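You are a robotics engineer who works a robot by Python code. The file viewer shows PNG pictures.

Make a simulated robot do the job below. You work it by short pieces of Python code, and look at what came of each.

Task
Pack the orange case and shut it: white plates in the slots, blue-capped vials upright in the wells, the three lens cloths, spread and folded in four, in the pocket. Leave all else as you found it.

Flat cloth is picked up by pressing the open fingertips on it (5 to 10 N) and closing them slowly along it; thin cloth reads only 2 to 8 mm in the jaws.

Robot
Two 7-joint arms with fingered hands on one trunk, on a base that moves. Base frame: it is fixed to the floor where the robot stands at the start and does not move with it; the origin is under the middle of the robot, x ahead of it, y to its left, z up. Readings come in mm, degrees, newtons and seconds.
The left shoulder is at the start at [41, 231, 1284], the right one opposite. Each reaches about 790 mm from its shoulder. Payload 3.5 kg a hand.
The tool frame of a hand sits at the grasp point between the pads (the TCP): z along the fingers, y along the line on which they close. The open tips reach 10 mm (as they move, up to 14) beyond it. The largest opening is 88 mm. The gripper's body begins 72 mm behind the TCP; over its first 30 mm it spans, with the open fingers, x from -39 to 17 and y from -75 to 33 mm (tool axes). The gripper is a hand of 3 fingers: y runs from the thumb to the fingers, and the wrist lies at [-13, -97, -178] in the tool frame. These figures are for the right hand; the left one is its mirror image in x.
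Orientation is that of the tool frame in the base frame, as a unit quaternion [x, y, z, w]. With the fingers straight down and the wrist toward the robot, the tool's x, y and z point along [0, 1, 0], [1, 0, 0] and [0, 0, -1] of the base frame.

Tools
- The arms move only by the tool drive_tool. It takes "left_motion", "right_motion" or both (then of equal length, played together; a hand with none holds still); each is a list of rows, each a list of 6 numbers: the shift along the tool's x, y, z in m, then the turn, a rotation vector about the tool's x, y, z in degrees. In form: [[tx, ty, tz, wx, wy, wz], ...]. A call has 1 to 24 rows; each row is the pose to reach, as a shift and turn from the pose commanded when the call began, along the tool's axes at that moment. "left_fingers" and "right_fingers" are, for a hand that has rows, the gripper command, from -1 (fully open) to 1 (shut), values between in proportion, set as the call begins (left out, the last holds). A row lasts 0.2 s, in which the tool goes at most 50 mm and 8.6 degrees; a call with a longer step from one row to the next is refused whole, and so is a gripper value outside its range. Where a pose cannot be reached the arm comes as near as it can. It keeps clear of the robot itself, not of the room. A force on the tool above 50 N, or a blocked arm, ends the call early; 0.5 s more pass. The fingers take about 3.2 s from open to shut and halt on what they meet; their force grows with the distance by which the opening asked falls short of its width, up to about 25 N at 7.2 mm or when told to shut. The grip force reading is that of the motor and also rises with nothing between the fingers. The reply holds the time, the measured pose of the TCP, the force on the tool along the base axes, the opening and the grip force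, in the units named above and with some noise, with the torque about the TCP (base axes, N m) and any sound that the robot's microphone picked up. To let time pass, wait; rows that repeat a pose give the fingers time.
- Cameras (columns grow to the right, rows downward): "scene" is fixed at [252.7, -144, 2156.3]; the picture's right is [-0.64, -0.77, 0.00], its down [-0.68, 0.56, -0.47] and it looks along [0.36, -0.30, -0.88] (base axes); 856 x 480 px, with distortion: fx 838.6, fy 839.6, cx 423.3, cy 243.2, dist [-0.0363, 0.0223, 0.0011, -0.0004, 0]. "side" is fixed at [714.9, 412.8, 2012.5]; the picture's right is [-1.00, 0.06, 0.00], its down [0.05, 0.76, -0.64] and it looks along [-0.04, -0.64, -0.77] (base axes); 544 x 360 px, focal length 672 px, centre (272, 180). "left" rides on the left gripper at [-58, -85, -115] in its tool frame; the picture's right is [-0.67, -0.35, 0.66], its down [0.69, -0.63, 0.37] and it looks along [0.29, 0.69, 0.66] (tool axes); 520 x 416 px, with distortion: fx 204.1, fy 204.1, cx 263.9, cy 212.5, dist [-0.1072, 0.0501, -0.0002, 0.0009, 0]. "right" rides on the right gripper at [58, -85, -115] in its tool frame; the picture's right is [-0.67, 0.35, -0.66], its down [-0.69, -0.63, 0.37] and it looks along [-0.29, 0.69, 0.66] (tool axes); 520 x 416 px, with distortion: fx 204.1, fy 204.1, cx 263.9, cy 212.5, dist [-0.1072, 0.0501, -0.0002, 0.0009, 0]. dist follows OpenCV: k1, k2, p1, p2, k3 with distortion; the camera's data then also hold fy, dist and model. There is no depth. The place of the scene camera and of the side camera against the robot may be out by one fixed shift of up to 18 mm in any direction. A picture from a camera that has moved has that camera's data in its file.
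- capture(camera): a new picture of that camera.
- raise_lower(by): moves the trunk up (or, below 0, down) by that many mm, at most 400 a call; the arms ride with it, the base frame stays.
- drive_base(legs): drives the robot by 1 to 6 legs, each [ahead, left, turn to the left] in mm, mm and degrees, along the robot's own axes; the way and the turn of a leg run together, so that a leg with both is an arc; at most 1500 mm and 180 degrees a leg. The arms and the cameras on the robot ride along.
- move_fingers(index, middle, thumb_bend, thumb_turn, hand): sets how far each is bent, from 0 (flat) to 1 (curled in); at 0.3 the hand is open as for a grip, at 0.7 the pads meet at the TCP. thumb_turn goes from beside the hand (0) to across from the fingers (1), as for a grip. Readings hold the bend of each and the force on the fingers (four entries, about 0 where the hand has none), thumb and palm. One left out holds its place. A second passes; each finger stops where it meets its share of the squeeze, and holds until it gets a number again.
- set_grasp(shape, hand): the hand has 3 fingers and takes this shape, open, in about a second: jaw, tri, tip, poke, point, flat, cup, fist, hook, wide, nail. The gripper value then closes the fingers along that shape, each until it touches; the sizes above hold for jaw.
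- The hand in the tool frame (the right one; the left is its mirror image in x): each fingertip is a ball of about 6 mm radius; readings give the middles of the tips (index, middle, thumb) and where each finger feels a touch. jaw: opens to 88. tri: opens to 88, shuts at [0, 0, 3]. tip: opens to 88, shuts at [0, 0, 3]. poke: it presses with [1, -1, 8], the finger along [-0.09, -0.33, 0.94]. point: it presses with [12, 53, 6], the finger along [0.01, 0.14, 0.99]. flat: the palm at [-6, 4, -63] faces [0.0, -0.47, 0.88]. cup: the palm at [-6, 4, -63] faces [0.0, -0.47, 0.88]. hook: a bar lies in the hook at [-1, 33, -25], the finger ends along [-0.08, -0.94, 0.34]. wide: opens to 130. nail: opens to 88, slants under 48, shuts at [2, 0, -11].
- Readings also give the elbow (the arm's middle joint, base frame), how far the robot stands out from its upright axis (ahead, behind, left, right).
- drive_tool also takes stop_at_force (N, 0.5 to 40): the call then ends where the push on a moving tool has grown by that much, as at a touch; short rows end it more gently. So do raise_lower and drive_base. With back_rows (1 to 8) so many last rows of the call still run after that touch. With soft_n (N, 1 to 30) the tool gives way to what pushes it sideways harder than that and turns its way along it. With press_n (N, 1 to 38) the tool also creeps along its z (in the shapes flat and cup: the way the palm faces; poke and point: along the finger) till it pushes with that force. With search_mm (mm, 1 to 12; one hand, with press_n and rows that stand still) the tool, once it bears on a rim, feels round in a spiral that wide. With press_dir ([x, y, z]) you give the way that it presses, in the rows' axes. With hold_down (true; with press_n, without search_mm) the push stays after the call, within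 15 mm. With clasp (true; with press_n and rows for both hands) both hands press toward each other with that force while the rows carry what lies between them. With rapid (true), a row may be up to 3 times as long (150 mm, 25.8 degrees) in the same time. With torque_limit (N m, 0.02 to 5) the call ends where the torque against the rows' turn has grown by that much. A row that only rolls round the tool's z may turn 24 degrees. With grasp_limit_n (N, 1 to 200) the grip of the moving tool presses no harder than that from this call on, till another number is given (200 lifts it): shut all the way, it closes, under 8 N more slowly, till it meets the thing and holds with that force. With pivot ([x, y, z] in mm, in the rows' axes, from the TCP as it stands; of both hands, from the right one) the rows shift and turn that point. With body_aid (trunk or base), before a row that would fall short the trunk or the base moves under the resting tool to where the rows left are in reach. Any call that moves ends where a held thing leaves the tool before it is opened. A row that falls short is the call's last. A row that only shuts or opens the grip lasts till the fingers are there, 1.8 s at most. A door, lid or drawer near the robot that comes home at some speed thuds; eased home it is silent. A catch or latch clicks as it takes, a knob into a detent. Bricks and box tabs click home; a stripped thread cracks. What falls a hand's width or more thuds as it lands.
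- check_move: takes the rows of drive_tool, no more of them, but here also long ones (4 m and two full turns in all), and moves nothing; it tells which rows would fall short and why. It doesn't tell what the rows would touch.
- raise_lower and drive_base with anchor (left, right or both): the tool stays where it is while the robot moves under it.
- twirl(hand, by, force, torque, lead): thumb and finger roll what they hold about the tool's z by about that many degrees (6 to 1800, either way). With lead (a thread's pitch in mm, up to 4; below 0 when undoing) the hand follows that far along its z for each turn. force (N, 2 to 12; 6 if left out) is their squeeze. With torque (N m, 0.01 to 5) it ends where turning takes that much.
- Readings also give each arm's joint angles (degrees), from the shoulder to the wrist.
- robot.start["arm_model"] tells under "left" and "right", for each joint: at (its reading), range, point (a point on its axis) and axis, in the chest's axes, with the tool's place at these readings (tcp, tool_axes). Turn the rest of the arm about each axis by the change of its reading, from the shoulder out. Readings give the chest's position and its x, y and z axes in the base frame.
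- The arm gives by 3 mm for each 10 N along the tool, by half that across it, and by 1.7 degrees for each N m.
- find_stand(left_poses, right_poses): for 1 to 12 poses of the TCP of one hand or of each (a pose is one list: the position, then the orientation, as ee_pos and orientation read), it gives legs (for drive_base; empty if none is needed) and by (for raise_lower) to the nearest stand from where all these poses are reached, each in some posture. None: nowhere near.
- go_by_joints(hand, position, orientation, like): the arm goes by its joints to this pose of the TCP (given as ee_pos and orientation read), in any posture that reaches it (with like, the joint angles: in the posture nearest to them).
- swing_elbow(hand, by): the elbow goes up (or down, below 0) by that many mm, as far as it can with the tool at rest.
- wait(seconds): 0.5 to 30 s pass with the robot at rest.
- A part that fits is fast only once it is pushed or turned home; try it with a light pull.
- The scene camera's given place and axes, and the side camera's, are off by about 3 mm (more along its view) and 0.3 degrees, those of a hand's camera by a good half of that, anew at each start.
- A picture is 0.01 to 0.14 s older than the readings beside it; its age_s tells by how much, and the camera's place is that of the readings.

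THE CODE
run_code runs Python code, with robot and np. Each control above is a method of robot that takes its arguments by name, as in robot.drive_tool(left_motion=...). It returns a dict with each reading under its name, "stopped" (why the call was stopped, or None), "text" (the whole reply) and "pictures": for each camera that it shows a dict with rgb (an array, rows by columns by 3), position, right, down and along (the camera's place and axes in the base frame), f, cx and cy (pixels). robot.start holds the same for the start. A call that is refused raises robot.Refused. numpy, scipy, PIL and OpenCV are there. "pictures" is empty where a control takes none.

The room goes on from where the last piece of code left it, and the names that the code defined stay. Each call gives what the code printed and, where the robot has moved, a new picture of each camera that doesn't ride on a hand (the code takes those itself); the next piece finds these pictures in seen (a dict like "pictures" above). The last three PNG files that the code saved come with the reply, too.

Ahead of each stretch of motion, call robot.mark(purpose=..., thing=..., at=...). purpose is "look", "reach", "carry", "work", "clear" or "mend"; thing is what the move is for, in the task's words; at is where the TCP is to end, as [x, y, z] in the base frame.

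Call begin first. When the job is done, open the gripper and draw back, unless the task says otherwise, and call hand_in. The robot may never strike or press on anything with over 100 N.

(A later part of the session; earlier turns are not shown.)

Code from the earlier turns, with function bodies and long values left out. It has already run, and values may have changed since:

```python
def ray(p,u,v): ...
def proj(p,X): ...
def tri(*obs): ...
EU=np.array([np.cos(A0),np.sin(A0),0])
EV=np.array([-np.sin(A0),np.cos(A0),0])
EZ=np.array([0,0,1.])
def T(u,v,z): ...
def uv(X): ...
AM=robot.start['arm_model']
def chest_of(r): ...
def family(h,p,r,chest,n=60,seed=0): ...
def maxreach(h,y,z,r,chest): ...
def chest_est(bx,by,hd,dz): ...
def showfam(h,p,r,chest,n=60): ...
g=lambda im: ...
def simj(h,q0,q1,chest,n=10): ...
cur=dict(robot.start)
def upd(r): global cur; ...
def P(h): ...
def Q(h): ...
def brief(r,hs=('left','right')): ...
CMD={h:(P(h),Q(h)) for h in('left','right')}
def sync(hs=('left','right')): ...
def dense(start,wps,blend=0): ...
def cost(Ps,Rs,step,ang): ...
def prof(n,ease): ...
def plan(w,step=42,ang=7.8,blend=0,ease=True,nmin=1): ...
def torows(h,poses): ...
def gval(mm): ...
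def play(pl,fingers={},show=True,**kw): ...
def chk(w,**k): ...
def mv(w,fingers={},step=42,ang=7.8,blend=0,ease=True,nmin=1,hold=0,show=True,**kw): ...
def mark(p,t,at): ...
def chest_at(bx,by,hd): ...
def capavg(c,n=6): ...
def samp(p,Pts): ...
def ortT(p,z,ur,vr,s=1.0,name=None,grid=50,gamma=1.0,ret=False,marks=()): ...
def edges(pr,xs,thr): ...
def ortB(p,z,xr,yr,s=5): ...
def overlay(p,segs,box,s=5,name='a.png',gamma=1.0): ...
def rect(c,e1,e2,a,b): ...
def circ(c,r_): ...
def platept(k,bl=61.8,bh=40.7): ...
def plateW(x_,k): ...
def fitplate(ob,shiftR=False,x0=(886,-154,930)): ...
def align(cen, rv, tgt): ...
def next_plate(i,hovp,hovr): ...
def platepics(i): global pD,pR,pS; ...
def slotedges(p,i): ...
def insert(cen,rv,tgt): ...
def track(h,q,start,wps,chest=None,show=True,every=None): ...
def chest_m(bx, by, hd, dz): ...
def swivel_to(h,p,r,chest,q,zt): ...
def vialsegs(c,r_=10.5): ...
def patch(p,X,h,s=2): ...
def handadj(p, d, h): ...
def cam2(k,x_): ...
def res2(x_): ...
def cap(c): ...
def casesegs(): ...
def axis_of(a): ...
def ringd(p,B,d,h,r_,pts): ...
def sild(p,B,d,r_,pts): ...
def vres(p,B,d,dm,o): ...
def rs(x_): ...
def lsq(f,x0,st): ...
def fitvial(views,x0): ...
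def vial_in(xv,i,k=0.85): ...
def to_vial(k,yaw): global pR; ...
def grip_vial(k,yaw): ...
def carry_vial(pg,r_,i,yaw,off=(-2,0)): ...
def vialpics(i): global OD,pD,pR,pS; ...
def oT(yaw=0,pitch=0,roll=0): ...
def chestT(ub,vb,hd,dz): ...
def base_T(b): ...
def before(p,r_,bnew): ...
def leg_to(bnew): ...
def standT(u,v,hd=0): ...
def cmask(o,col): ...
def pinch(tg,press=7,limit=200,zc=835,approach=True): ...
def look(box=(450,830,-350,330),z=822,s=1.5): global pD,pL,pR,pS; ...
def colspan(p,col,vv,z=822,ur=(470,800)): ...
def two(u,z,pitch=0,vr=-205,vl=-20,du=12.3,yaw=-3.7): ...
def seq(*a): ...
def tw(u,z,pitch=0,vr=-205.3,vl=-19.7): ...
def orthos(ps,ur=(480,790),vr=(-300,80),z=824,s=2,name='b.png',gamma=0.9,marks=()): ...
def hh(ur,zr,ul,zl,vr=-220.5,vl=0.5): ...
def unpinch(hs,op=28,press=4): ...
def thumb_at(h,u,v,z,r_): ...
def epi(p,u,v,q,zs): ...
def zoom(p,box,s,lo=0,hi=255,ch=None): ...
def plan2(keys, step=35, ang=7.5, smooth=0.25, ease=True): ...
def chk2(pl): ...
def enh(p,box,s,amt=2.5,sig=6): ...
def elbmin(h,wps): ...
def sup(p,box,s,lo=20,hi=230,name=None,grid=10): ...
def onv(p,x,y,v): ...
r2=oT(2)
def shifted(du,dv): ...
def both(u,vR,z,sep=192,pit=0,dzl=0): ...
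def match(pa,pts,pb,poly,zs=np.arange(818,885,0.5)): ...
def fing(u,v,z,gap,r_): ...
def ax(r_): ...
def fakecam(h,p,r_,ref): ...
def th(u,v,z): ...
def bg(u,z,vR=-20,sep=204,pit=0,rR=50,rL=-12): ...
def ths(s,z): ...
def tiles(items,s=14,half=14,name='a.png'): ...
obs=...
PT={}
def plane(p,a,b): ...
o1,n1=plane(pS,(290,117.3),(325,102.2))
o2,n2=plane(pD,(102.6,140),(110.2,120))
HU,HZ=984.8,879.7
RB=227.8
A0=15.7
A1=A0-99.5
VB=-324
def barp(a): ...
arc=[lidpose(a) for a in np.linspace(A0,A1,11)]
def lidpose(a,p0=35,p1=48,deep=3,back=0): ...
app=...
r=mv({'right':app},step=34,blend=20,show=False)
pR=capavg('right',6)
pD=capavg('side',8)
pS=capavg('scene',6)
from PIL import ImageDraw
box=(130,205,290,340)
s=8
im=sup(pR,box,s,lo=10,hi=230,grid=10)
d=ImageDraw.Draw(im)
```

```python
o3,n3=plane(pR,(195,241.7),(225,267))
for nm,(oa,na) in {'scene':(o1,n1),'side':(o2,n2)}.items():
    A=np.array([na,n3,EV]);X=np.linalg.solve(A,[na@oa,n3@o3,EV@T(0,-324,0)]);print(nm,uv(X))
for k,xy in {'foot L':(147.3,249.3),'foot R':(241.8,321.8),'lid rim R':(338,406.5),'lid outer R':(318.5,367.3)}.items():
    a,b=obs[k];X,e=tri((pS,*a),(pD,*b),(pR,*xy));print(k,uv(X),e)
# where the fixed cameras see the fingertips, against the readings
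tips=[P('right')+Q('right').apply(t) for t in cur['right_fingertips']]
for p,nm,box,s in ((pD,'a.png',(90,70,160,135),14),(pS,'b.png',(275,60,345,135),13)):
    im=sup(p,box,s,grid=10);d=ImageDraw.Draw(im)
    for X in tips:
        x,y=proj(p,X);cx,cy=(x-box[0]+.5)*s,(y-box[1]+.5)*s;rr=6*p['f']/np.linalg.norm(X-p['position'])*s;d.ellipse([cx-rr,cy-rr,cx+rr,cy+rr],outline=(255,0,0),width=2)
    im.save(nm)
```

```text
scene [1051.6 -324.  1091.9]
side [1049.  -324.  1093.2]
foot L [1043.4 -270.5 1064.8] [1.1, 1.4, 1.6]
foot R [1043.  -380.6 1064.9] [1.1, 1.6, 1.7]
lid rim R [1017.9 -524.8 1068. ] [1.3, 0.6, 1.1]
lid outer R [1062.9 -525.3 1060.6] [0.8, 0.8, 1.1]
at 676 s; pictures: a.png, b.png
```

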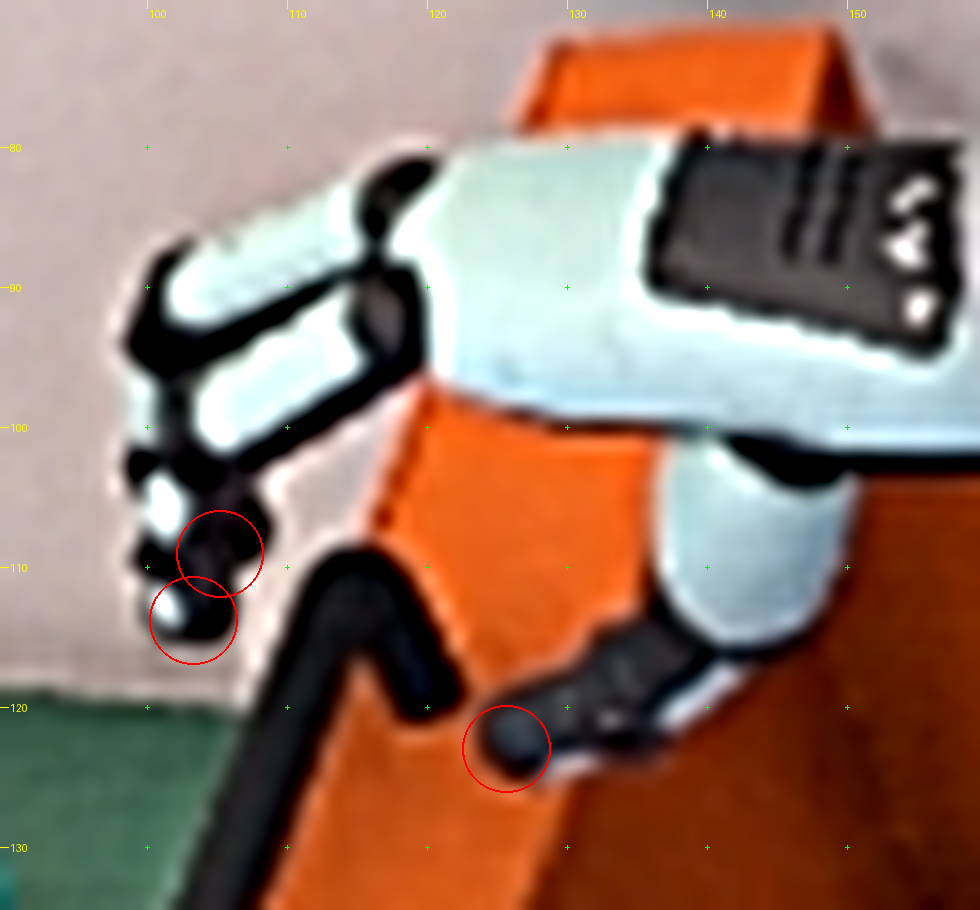

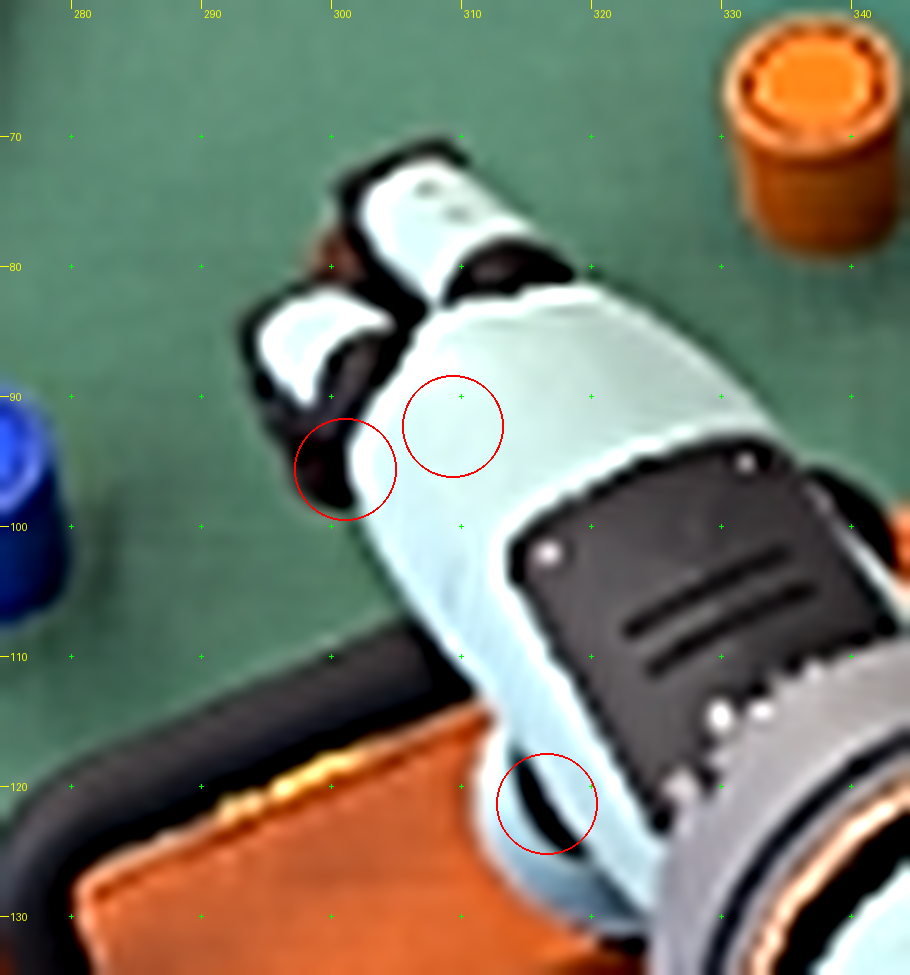

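```python
HU,HZ=984.8,879.3;RB=223.9;A0=16.7;A1=A0-100;VB=-324.5
print(uv(barp(A0)),uv(barp(A1)))
mark('reach','orange case',lidpose(A0)[0])
r=mv({'right':[lidpose(A0,back=22),lidpose(A0)]},fingers={'right':gval(28)},step=16,blend=6,show=False)
print(r['stopped'],uv(P('right')),r['right_finger_gap'],r['right_wrist_force'],r['right_finger forces'])
if not r['stopped'] and max(r['right_finger forces'])<2:
    r=play({'right':[CMD['right']]*7},{'right':1.0},grasp_limit_n=8,show=False)
    print(r['text'])
pR=capavg('right',4);pD=capavg('side',6)
sup(pR,(130,160,330,350),5,lo=10,hi=230,name='a.png',grid=1000)
sup(pD,(85,85,165,175),11,name='b.png',grid=1000)
```

```text
[1049.1 -324.5 1093.8] [ 762.4 -324.5  905.4]
None [1051.4 -324.5 1091. ] 29.2 [-2.5, 2.1, -1.4] [0.1, 0.1, 0.0, 0.0, 0.1, 0.0]
time: 680.6
left_ee_pos: [877.5, 93.2, 899.2]
left_orientation: [0.976, 0.219, -0.003, 0.001]
left_wrist_force: [1.8, -0.1, -1.1]
left_mean force: [1.73, -0.01, -1.25]
left_moment: [-0.06, 0.21, -0.07]
left_finger_gap: 30.4
left_grip_force: 0.1
left_shape: jaw
left_bend: [0.56, 0.56, 0.57, 1.0]
left_finger forces: [0.1, 0.0, 0.0, 0.1, 0.1, 0.1]
left_fingertips: [[-4.8, 22.8, 3.0], [8.9, 21.9, 2.8], [-0.5, -23.4, 2.6]]
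left_joint angles: [54.4, 41.2, -24.4, 73.4, 98.5, -87.1, -7.2]
left_elbow: [594.0, 319.0, 1024.0]
right_ee_pos: [979.0, -502.6, 1090.1]
right_orientation: [0.73, 0.614, 0.193, 0.229]
right_wrist_force: [-2.3, 1.1, -1.6]
right_mean force: [-1.86, 1.46, 0.22]
right_moment: [-0.17, 0.08, -0.38]
right_finger_gap: 4.0
right_grip_force: 8.4
right_shape: jaw
right_bend: [0.71, 0.7, 0.65, 1.0]
right_finger forces: [4.7, 1.8, 0.1, 0.0, 7.3, 0.1]
right_fingertips: [[5.9, 4.3, 3.2], [-8.8, 5.4, 3.5], [-0.2, -11.7, 1.9]]
right_touch: [[6.2, 1.2, -1.8], [-9.4, 1.9, -0.1], [0.4, -8.9, -0.7]]
right_joint angles: [75.4, 32.8, 3.1, 39.4, 42.3, -45.9, 2.7]
right_elbow: [530.0, -395.0, 1107.0]
right joints allow a turn about the tool's z of: [50.0, -10.0]
trunk travel left (down, up): [-233.0, 222.0]
robot x, y, heading: [237.6, -14.5, -9.8]
stands out: [840.0, 260.0, 460.0, 420.0]
chest position: [253.7, -14.6, 1155.4]
chest axes: [[0.9761, -0.1694, -0.1365], [0.171, 0.9853, 0.0006], [0.1344, -0.0239, 0.9906]]
at 681 s; pictures: scene, side, a.png, b.png
```

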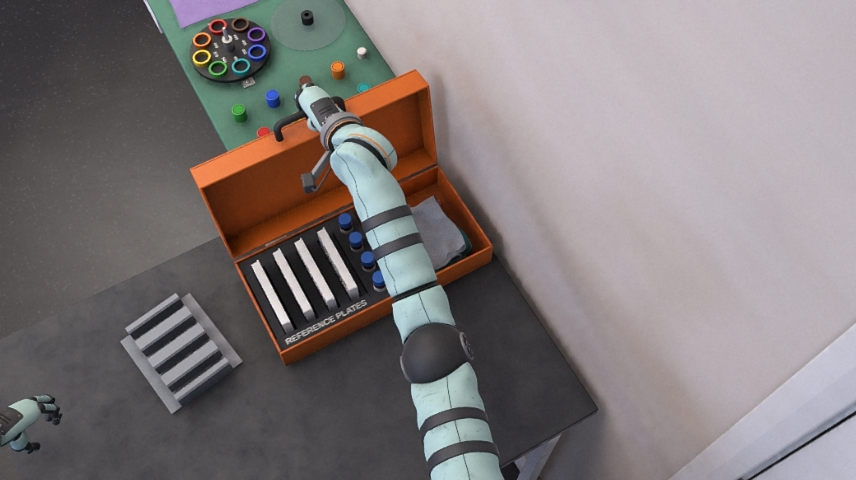

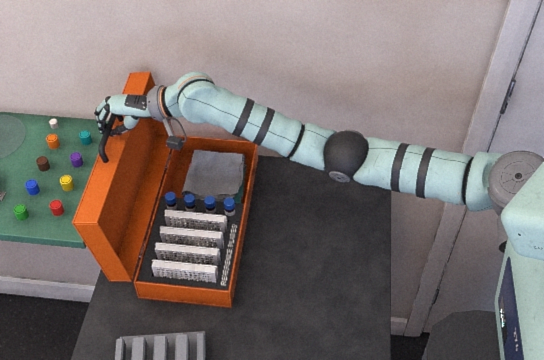

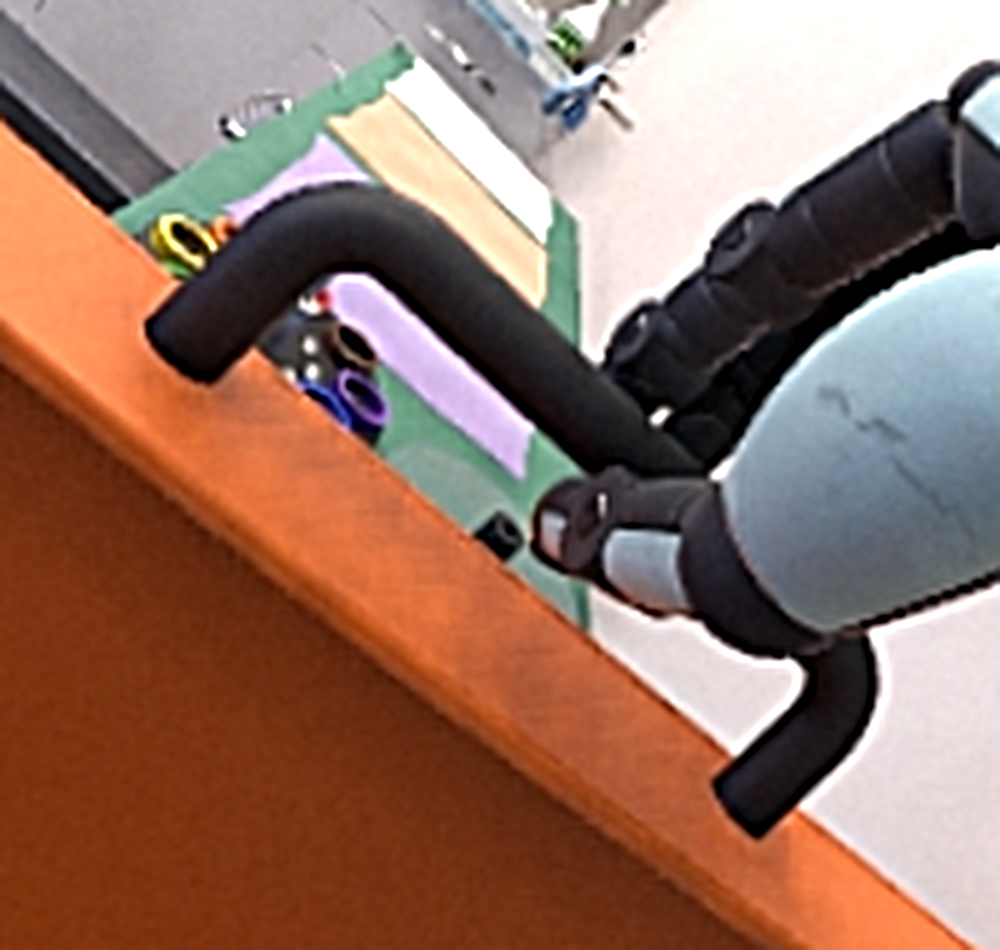

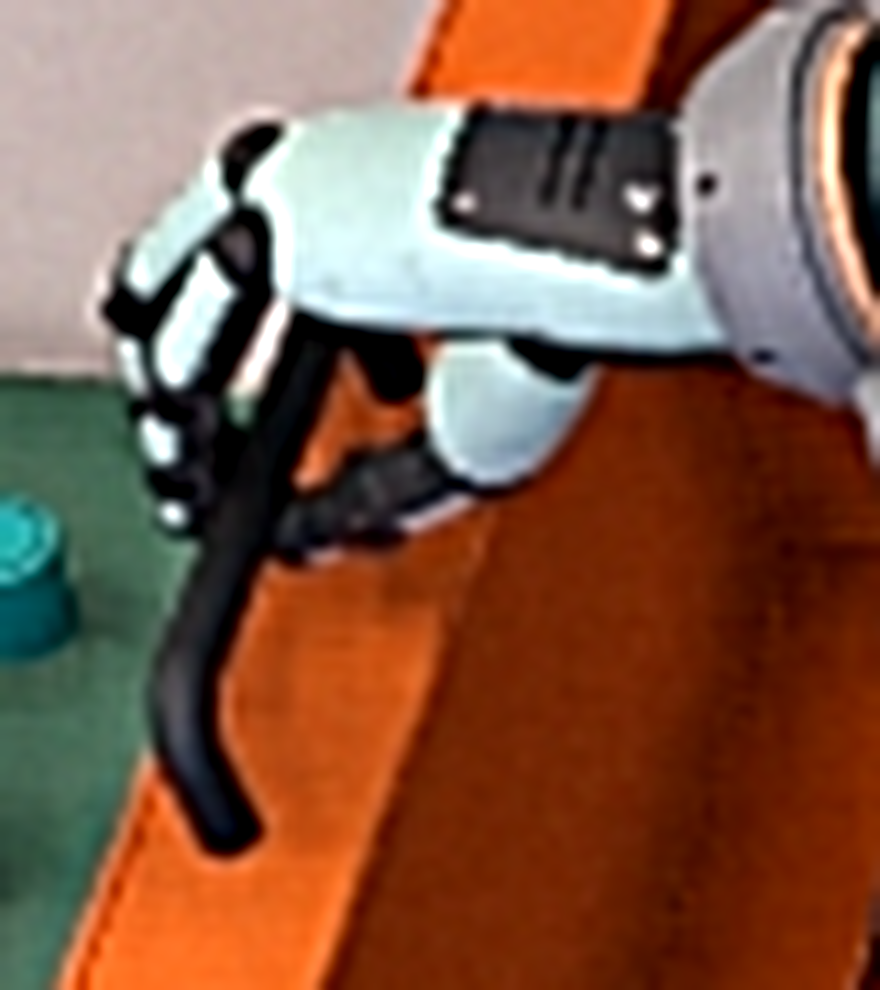

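```python
BT=np.array([0,-4,-4.5])
b0=uv(CMD['right'][0]+CMD['right'][1].apply(BT));print(b0)
RB0=np.hypot(b0[0]-HU,b0[2]-HZ);A0=np.degrees(np.arctan2(b0[0]-HU,b0[2]-HZ));A1=A0-100;print(RB0,A0)
def lidp(a,dr=0):
    pit=35+13*(A0-a)/100;r_=oT(0,pit);rb=RB0+dr
    return (T(HU+rb*np.sin(np.radians(a)),VB,HZ+rb*np.cos(np.radians(a)))-r_.apply(BT),r_)
angs=A0-np.cumsum([1.5,3,4.5,5.5,6,6,6,6,5.5,4.5,3,1.5])
pl={'right':[lidp(a) for a in angs]}
print(angs[-1],chk2(pl))
mark('work','orange case',pl['right'][-1][0])
r=play(pl,show=False)
def rep(r): print(r['stopped'],uv(P('right')),'F',uv(np.array(r['right_wrist_force'])),'gap',r['right_finger_gap'],r['right_grip_force'],r['right_finger forces'],'\n tips',r['right_fingertips'],'touch',r.get('right_touch'),'\n el',uv(r['right_elbow']),r['right_joint angles'],[l for l in r['text'].split('\n') if 'sound' in l or 'hear' in l])
rep(r)
pR=capavg('right',4);pD=capavg('side',6)
sup(pR,(60,100,400,416),3,lo=10,hi=230,name='a.png',grid=1000)
```

```text
[1045.  -324.5 1092.7]
221.72866300954428 15.753724450536783
-37.24627554946322 every row is in reach
None [ 855.8 -325.1 1055.6] F [ 3.7 -1.5 -6. ] gap 2.8 8.3 [3.3, 1.5, 0.0, 0.0, 7.8, 0.1] 
 tips [[6.0, 4.1, 4.0], [-8.8, 5.4, 3.5], [0.4, -12.3, 1.9]] touch [[5.2, 1.9, -2.2], [-8.8, 0.8, 0.0], [1.4, -9.7, -2.1]] 
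 el [ 448.7 -350.4  932. ] [32.1, 30.5, 14.8, 110.0, 43.2, -69.3, 25.2] []
at 683 s; pictures: scene, side, a.png
```

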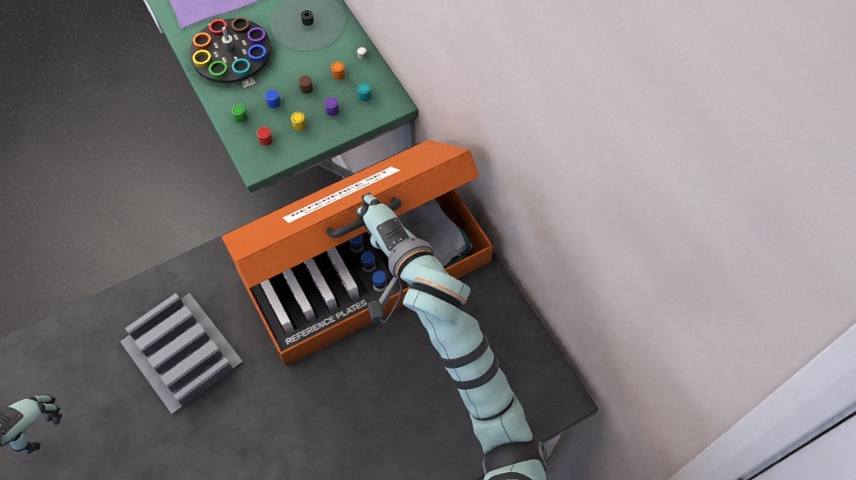

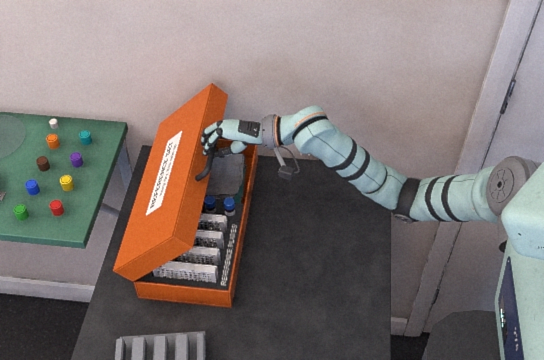

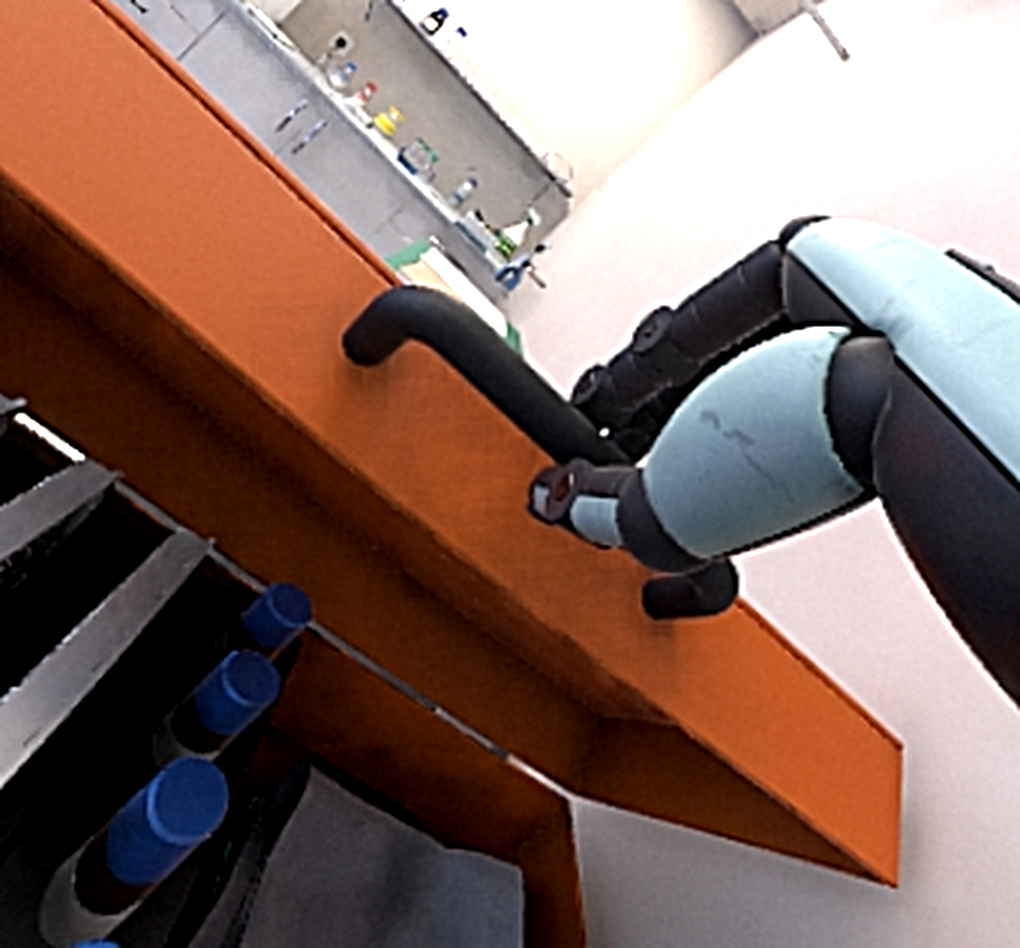

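```python
st=np.array([1.5,3,4.5,5.5,6,6,5.5,4.5,3,1.5]);angs=-37.25-np.cumsum(st)
pl={'right':[lidp(a,dr=-1.5*min(1,(i+1)/4)) for i,a in enumerate(angs)]}
print(angs[-1],A1,chk2(pl))
mark('work','orange case',pl['right'][-1][0])
r=play(pl,show=False);rep(r)
pR=capavg('right',4);pD=capavg('side',6)
sup(pR,(0,60,400,416),3,lo=10,hi=230,name='a.png',grid=1000)
sup(pD,(120,100,330,315),5,name='b.png',grid=1000)
```

```text
-78.25 -84.24627554946322 every row is in reach
None [ 774.  -325.1  926.6] F [ 2.5  1.7 -1.4] gap 3.6 7.9 [4.3, 0.6, 0.0, 0.0, 5.4, 0.1] 
 tips [[5.8, 4.1, 3.5], [-8.6, 4.2, 1.8], [1.3, -8.5, 0.5]] touch [[5.9, 3.9, -4.6], [-8.4, 2.3, -4.1], [0.7, -5.9, -3.9]] 
 el [ 306.6 -327.7  873. ] [5.1, 22.0, 12.9, 116.8, 33.2, -37.7, 10.8] []
at 686 s; pictures: scene, side, a.png, b.png
```

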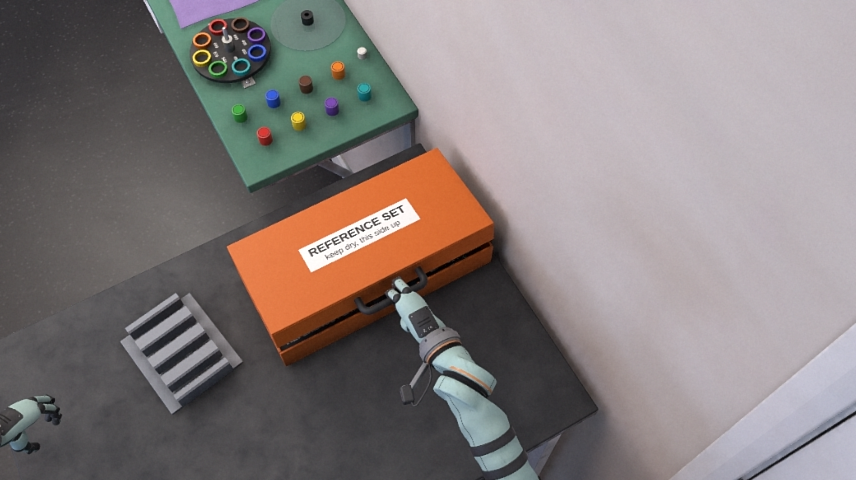

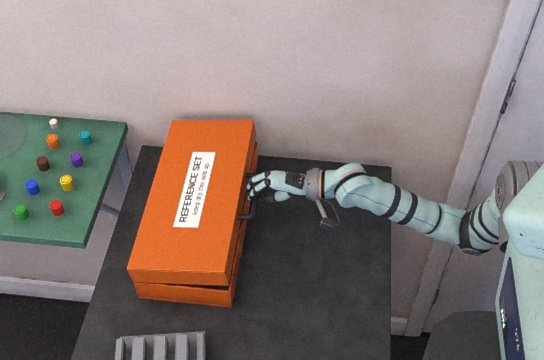

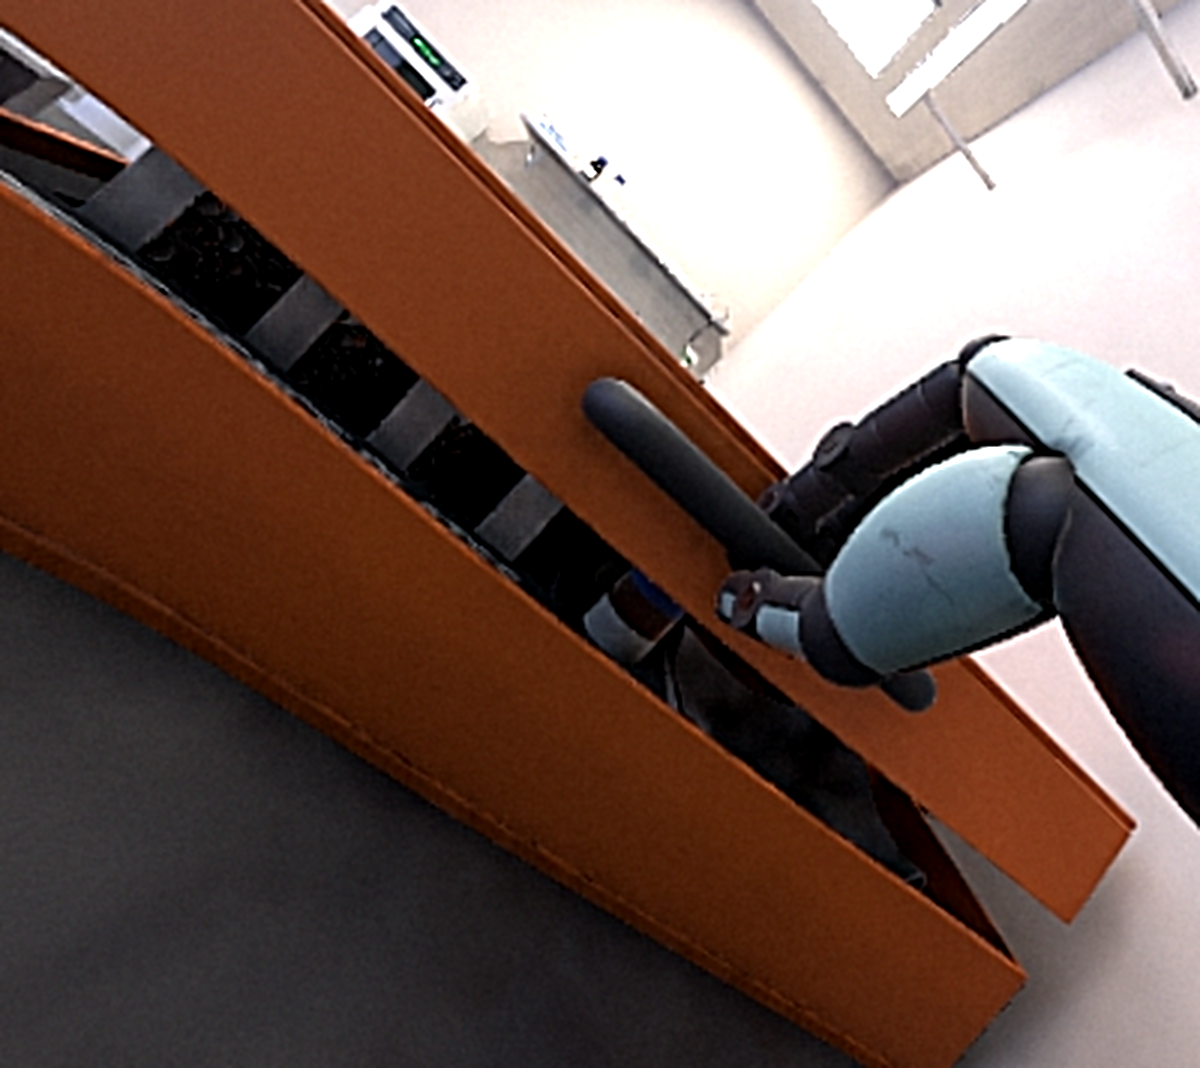

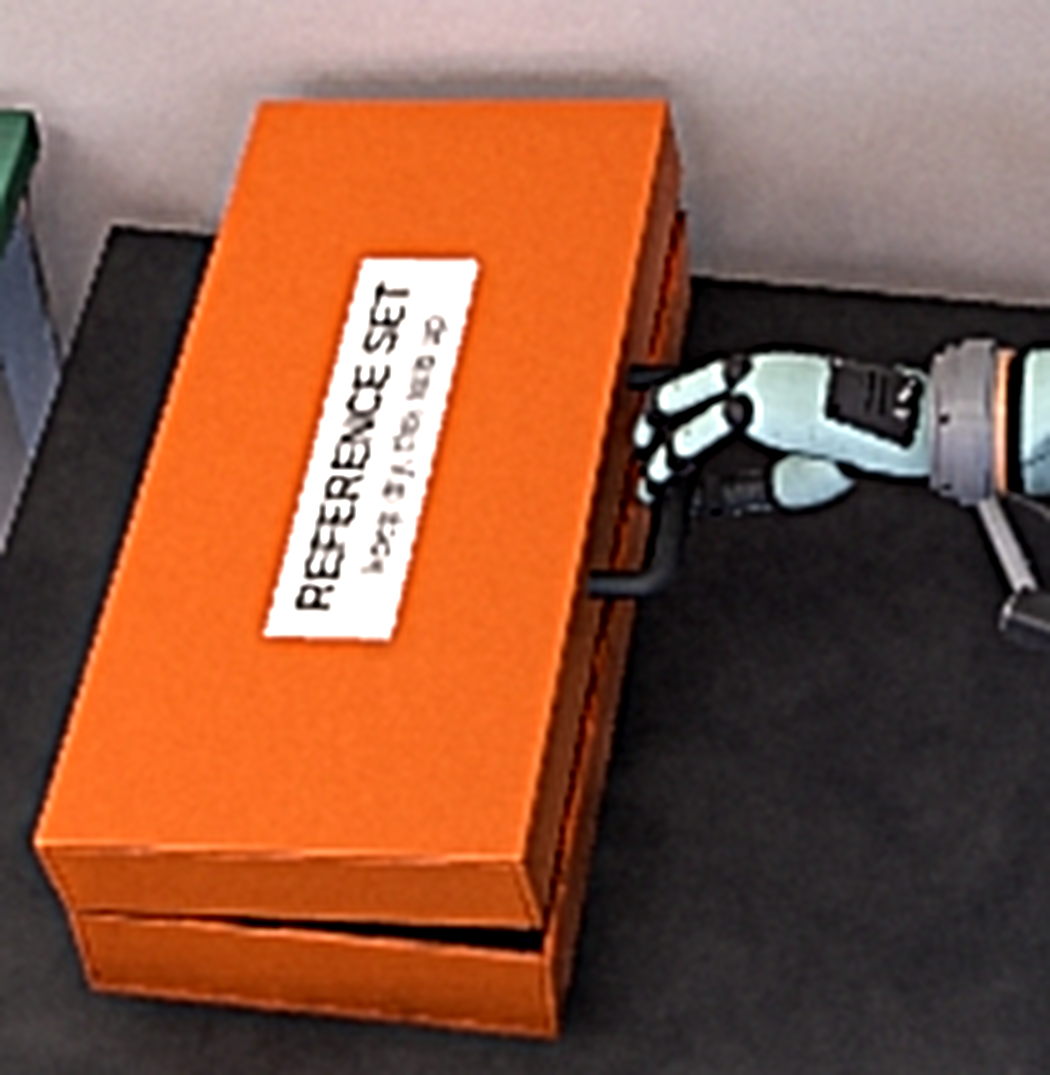

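```python
def onv(p,x,y,v_):
    o,d_=ray(p,x,y);t=(EV@T(0,v_,0)-EV@o)/(EV@d_);return uv(o+t*d_)
a_,b_=onv(pR,356.3,367,-524),onv(pR,341.3,384.7,-524);print(a_,b_)
gapang=np.degrees((a_[2]-b_[2])/193);print('gap angle',gapang)
angs=-78.25-np.cumsum([0.8,1.1,1.1,1.0,0.8,0.7,0.6,0.5,0.5,0.5,0.5])
pl={'right':[lidp(a,dr=-1.5) for a in angs]}
mark('work','orange case',lidp(-78.25-gapang,-1.5)[0])
r=play(pl,show=False,stop_at_force=7);rep(r)
print([l for l in r['text'].split('\n') if not l.startswith(('left','right','chest','stands','trunk','robot'))])
pR=capavg('right',4);pD=capavg('side',6)
sup(pR,(0,60,400,416),3,lo=10,hi=230,name='a.png',grid=1000)
sup(pD,(120,100,330,315),5,name='b.png',grid=1000)
```

```text
[ 790.5 -524.   905.7] [ 789.8 -524.   879.8]
gap angle 7.688915489061334
stopped in row 11 (right hand): the force on the tool changed by as much as was asked; the commanded pose now lies on the row's line, as far along as the tool got [ 770.  -324.6  900.3] F [ 3.   0.2 -1.9] gap 0.8 8.1 [6.4, 1.1, 0.1, 0.0, 5.9, 0.0] 
 tips [[5.8, 4.1, 3.5], [-9.3, 2.0, 2.1], [0.6, -6.4, 2.3]] touch [[4.2, 4.4, -5.3], [-9.2, 2.2, -4.4], [1.2, -6.5, -5.8]] 
 el [ 293.5 -322.9  871. ] [2.6, 21.2, 11.2, 113.9, 31.2, -30.1, 7.4] []
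['time: 688.9', "stopped in row 11 (right hand): the force on the tool changed by as much as was asked; the commanded pose now lies on the row's line, as far along as the tool got"]
at 689 s; pictures: scene, side, a.png, b.png
```

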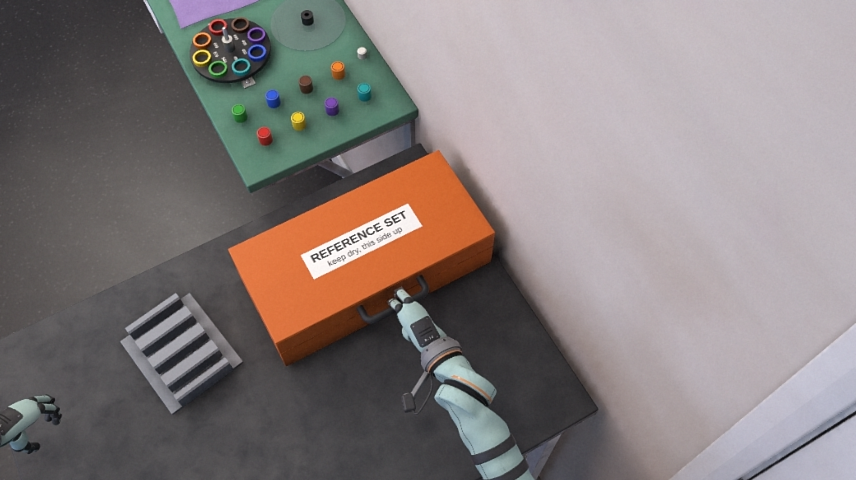

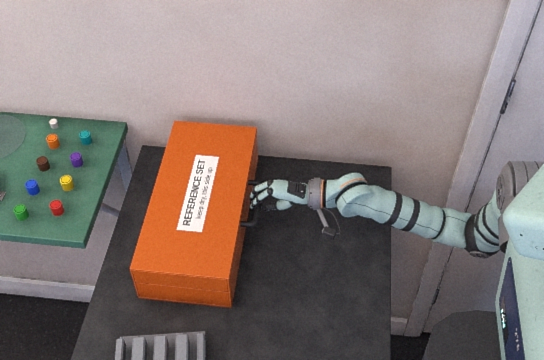

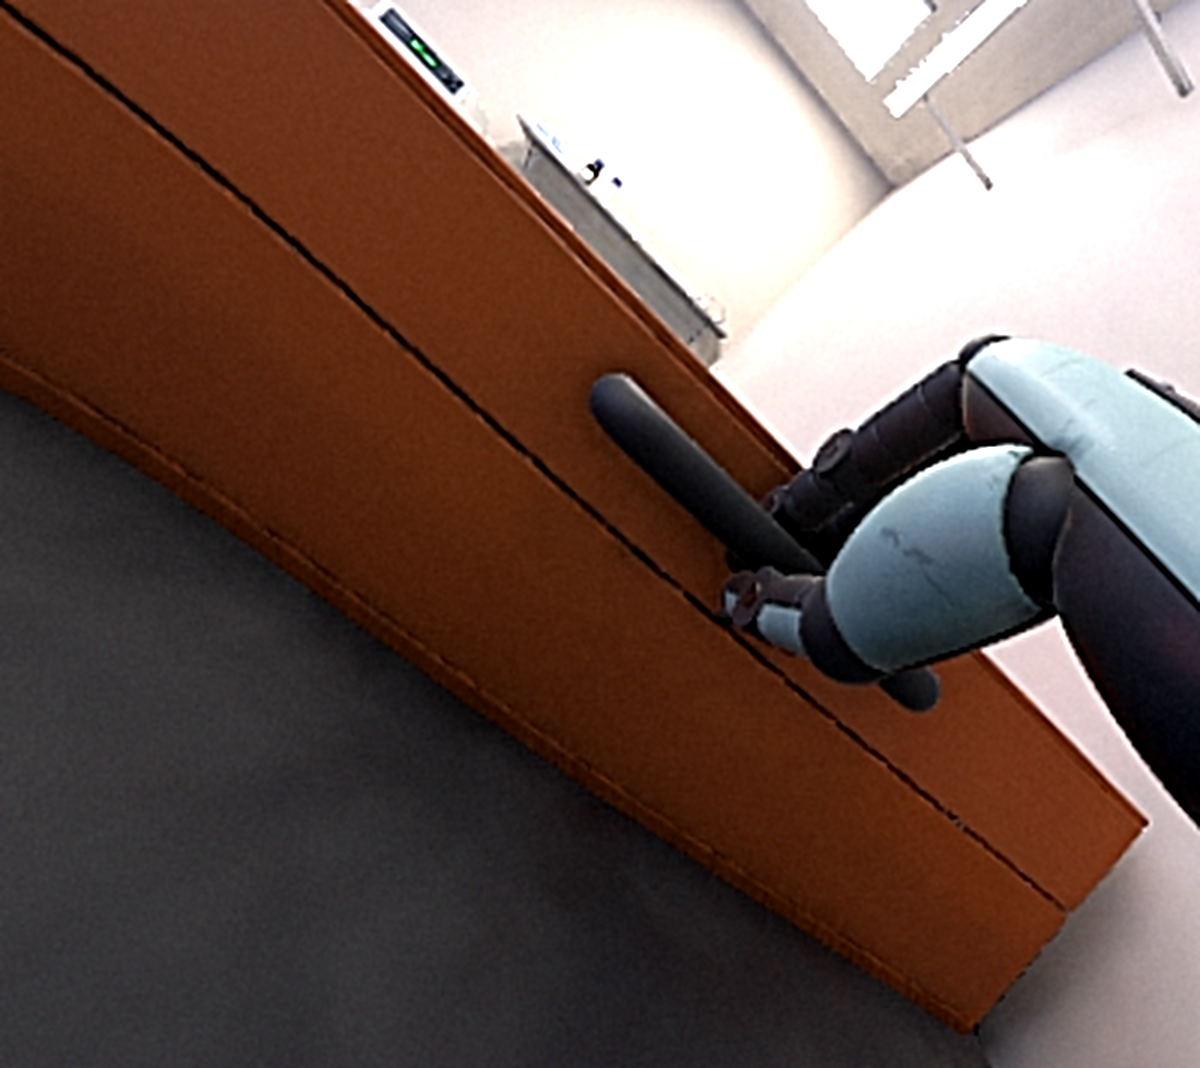

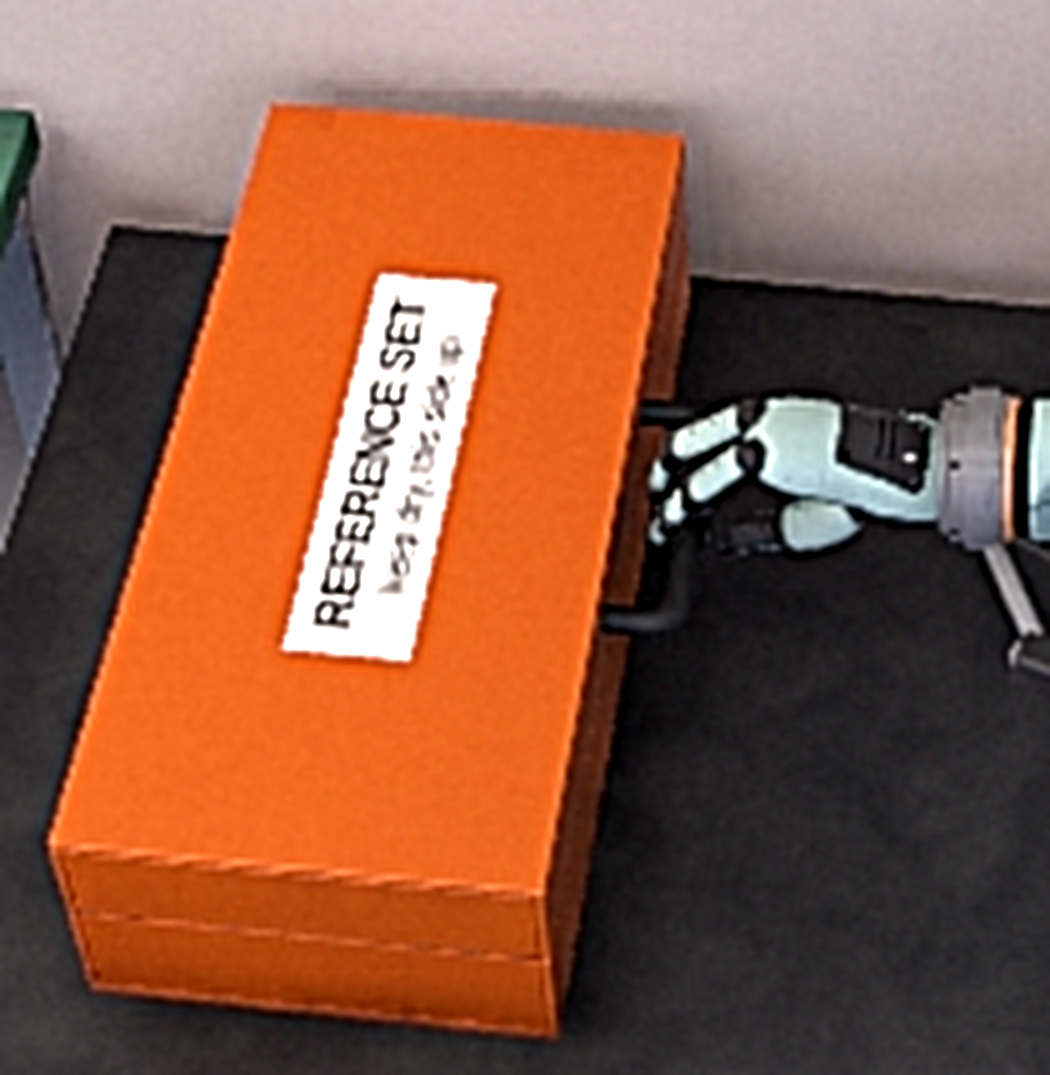

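```python
sync(['right']);p_,r_=CMD['right']
back=p_+r_.apply([0,0,-40])
endp=(T(690,-315,1010),oT(0,35))
print(chk({'right':[(back,r_),endp]}));track('right',cur['right_joint angles'],CMD['right'],[(back,r_),endp])
mark('clear','orange case',endp[0])
r=play({'right':[CMD['right']]*4},{'right':gval(20)},show=False);rep(r)
if r['right_finger_gap']>15 and not r['stopped']:
    r=mv({'right':[(back,r_)]},step=18,show=False);rep(r)
    pR=capavg('right',6)
    sup(pR,(0,60,400,416),3,lo=10,hi=200,name='a.png',grid=1000)
    if not r['stopped']:
        r=mv({'right':[endp],'left':[(CMD['left'][0]-EU*70+EZ*70,CMD['left'][1])]},fingers={'right':-1.0,'left':-1.0},step=22,show=False);rep(r)
        print(r['left_finger_gap'],uv(P('left')))
pD=capavg('side',8);pS=capavg('scene',8)
sup(pD,(120,100,330,315),5,name='b.png',grid=1000)
sup(pS,(215,135,510,375),4,name='c.png',grid=1000)
```

```text
every row is in reach
[ 740. -324.  927.] q [ -1.  22.  14. 122.  33. -36.  11.] err 0.0 el [ 274. -327.  874.] wr [ 543. -336.  974.]
[ 690. -315. 1010.] q [  5.  32.  21. 140.  53. -81.  37.] err 0.0 el [ 308. -377.  901.] wr [ 509. -328. 1100.]
min elbow v -377.2
None [ 770.8 -325.1  899.9] F [-3.6  1.1  0. ] gap 18.4 0.1 [0.0, 0.9, 0.0, 0.1, 0.0, 0.0] 
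 tips [[5.7, 15.6, 4.3], [-9.6, 14.7, 3.1], [0.1, -16.9, 3.8]] touch [None, [-9.3, 32.4, 0.2], None] 
 el [ 294.9 -324.7  872. ] [2.9, 21.4, 11.1, 113.4, 31.3, -29.9, 7.3] []
None [ 741.6 -324.8  924.1] F [-1.2  1.1 -1.1] gap 19.2 0.0 [0.1, 0.0, 0.0, 0.0, 0.1, 0.1] 
 tips [[5.7, 15.6, 4.3], [-9.8, 15.7, 2.4], [0.1, -16.9, 3.8]] touch None 
 el [ 273.  -327.6  873. ] [-1.0, 21.7, 13.3, 121.8, 33.1, -35.5, 10.5] []
None [ 690.5 -315.6 1007. ] F [ 0.1  1.2 -0.5] gap 80.8 0.2 [0.0, 0.0, 0.0, 0.0, 0.1, 0.1] 
 tips [[4.5, 45.7, 3.8], [-10.2, 50.4, 3.4], [0.2, -49.8, 1.1]] touch None 
 el [ 302.6 -380.2  902. ] [4.0, 32.7, 20.9, 140.3, 51.9, -79.4, 37.4] []
82.0 [777.4 244.9 968.9]
at 696 s; pictures: scene, side, a.png, b.png, c.png
```

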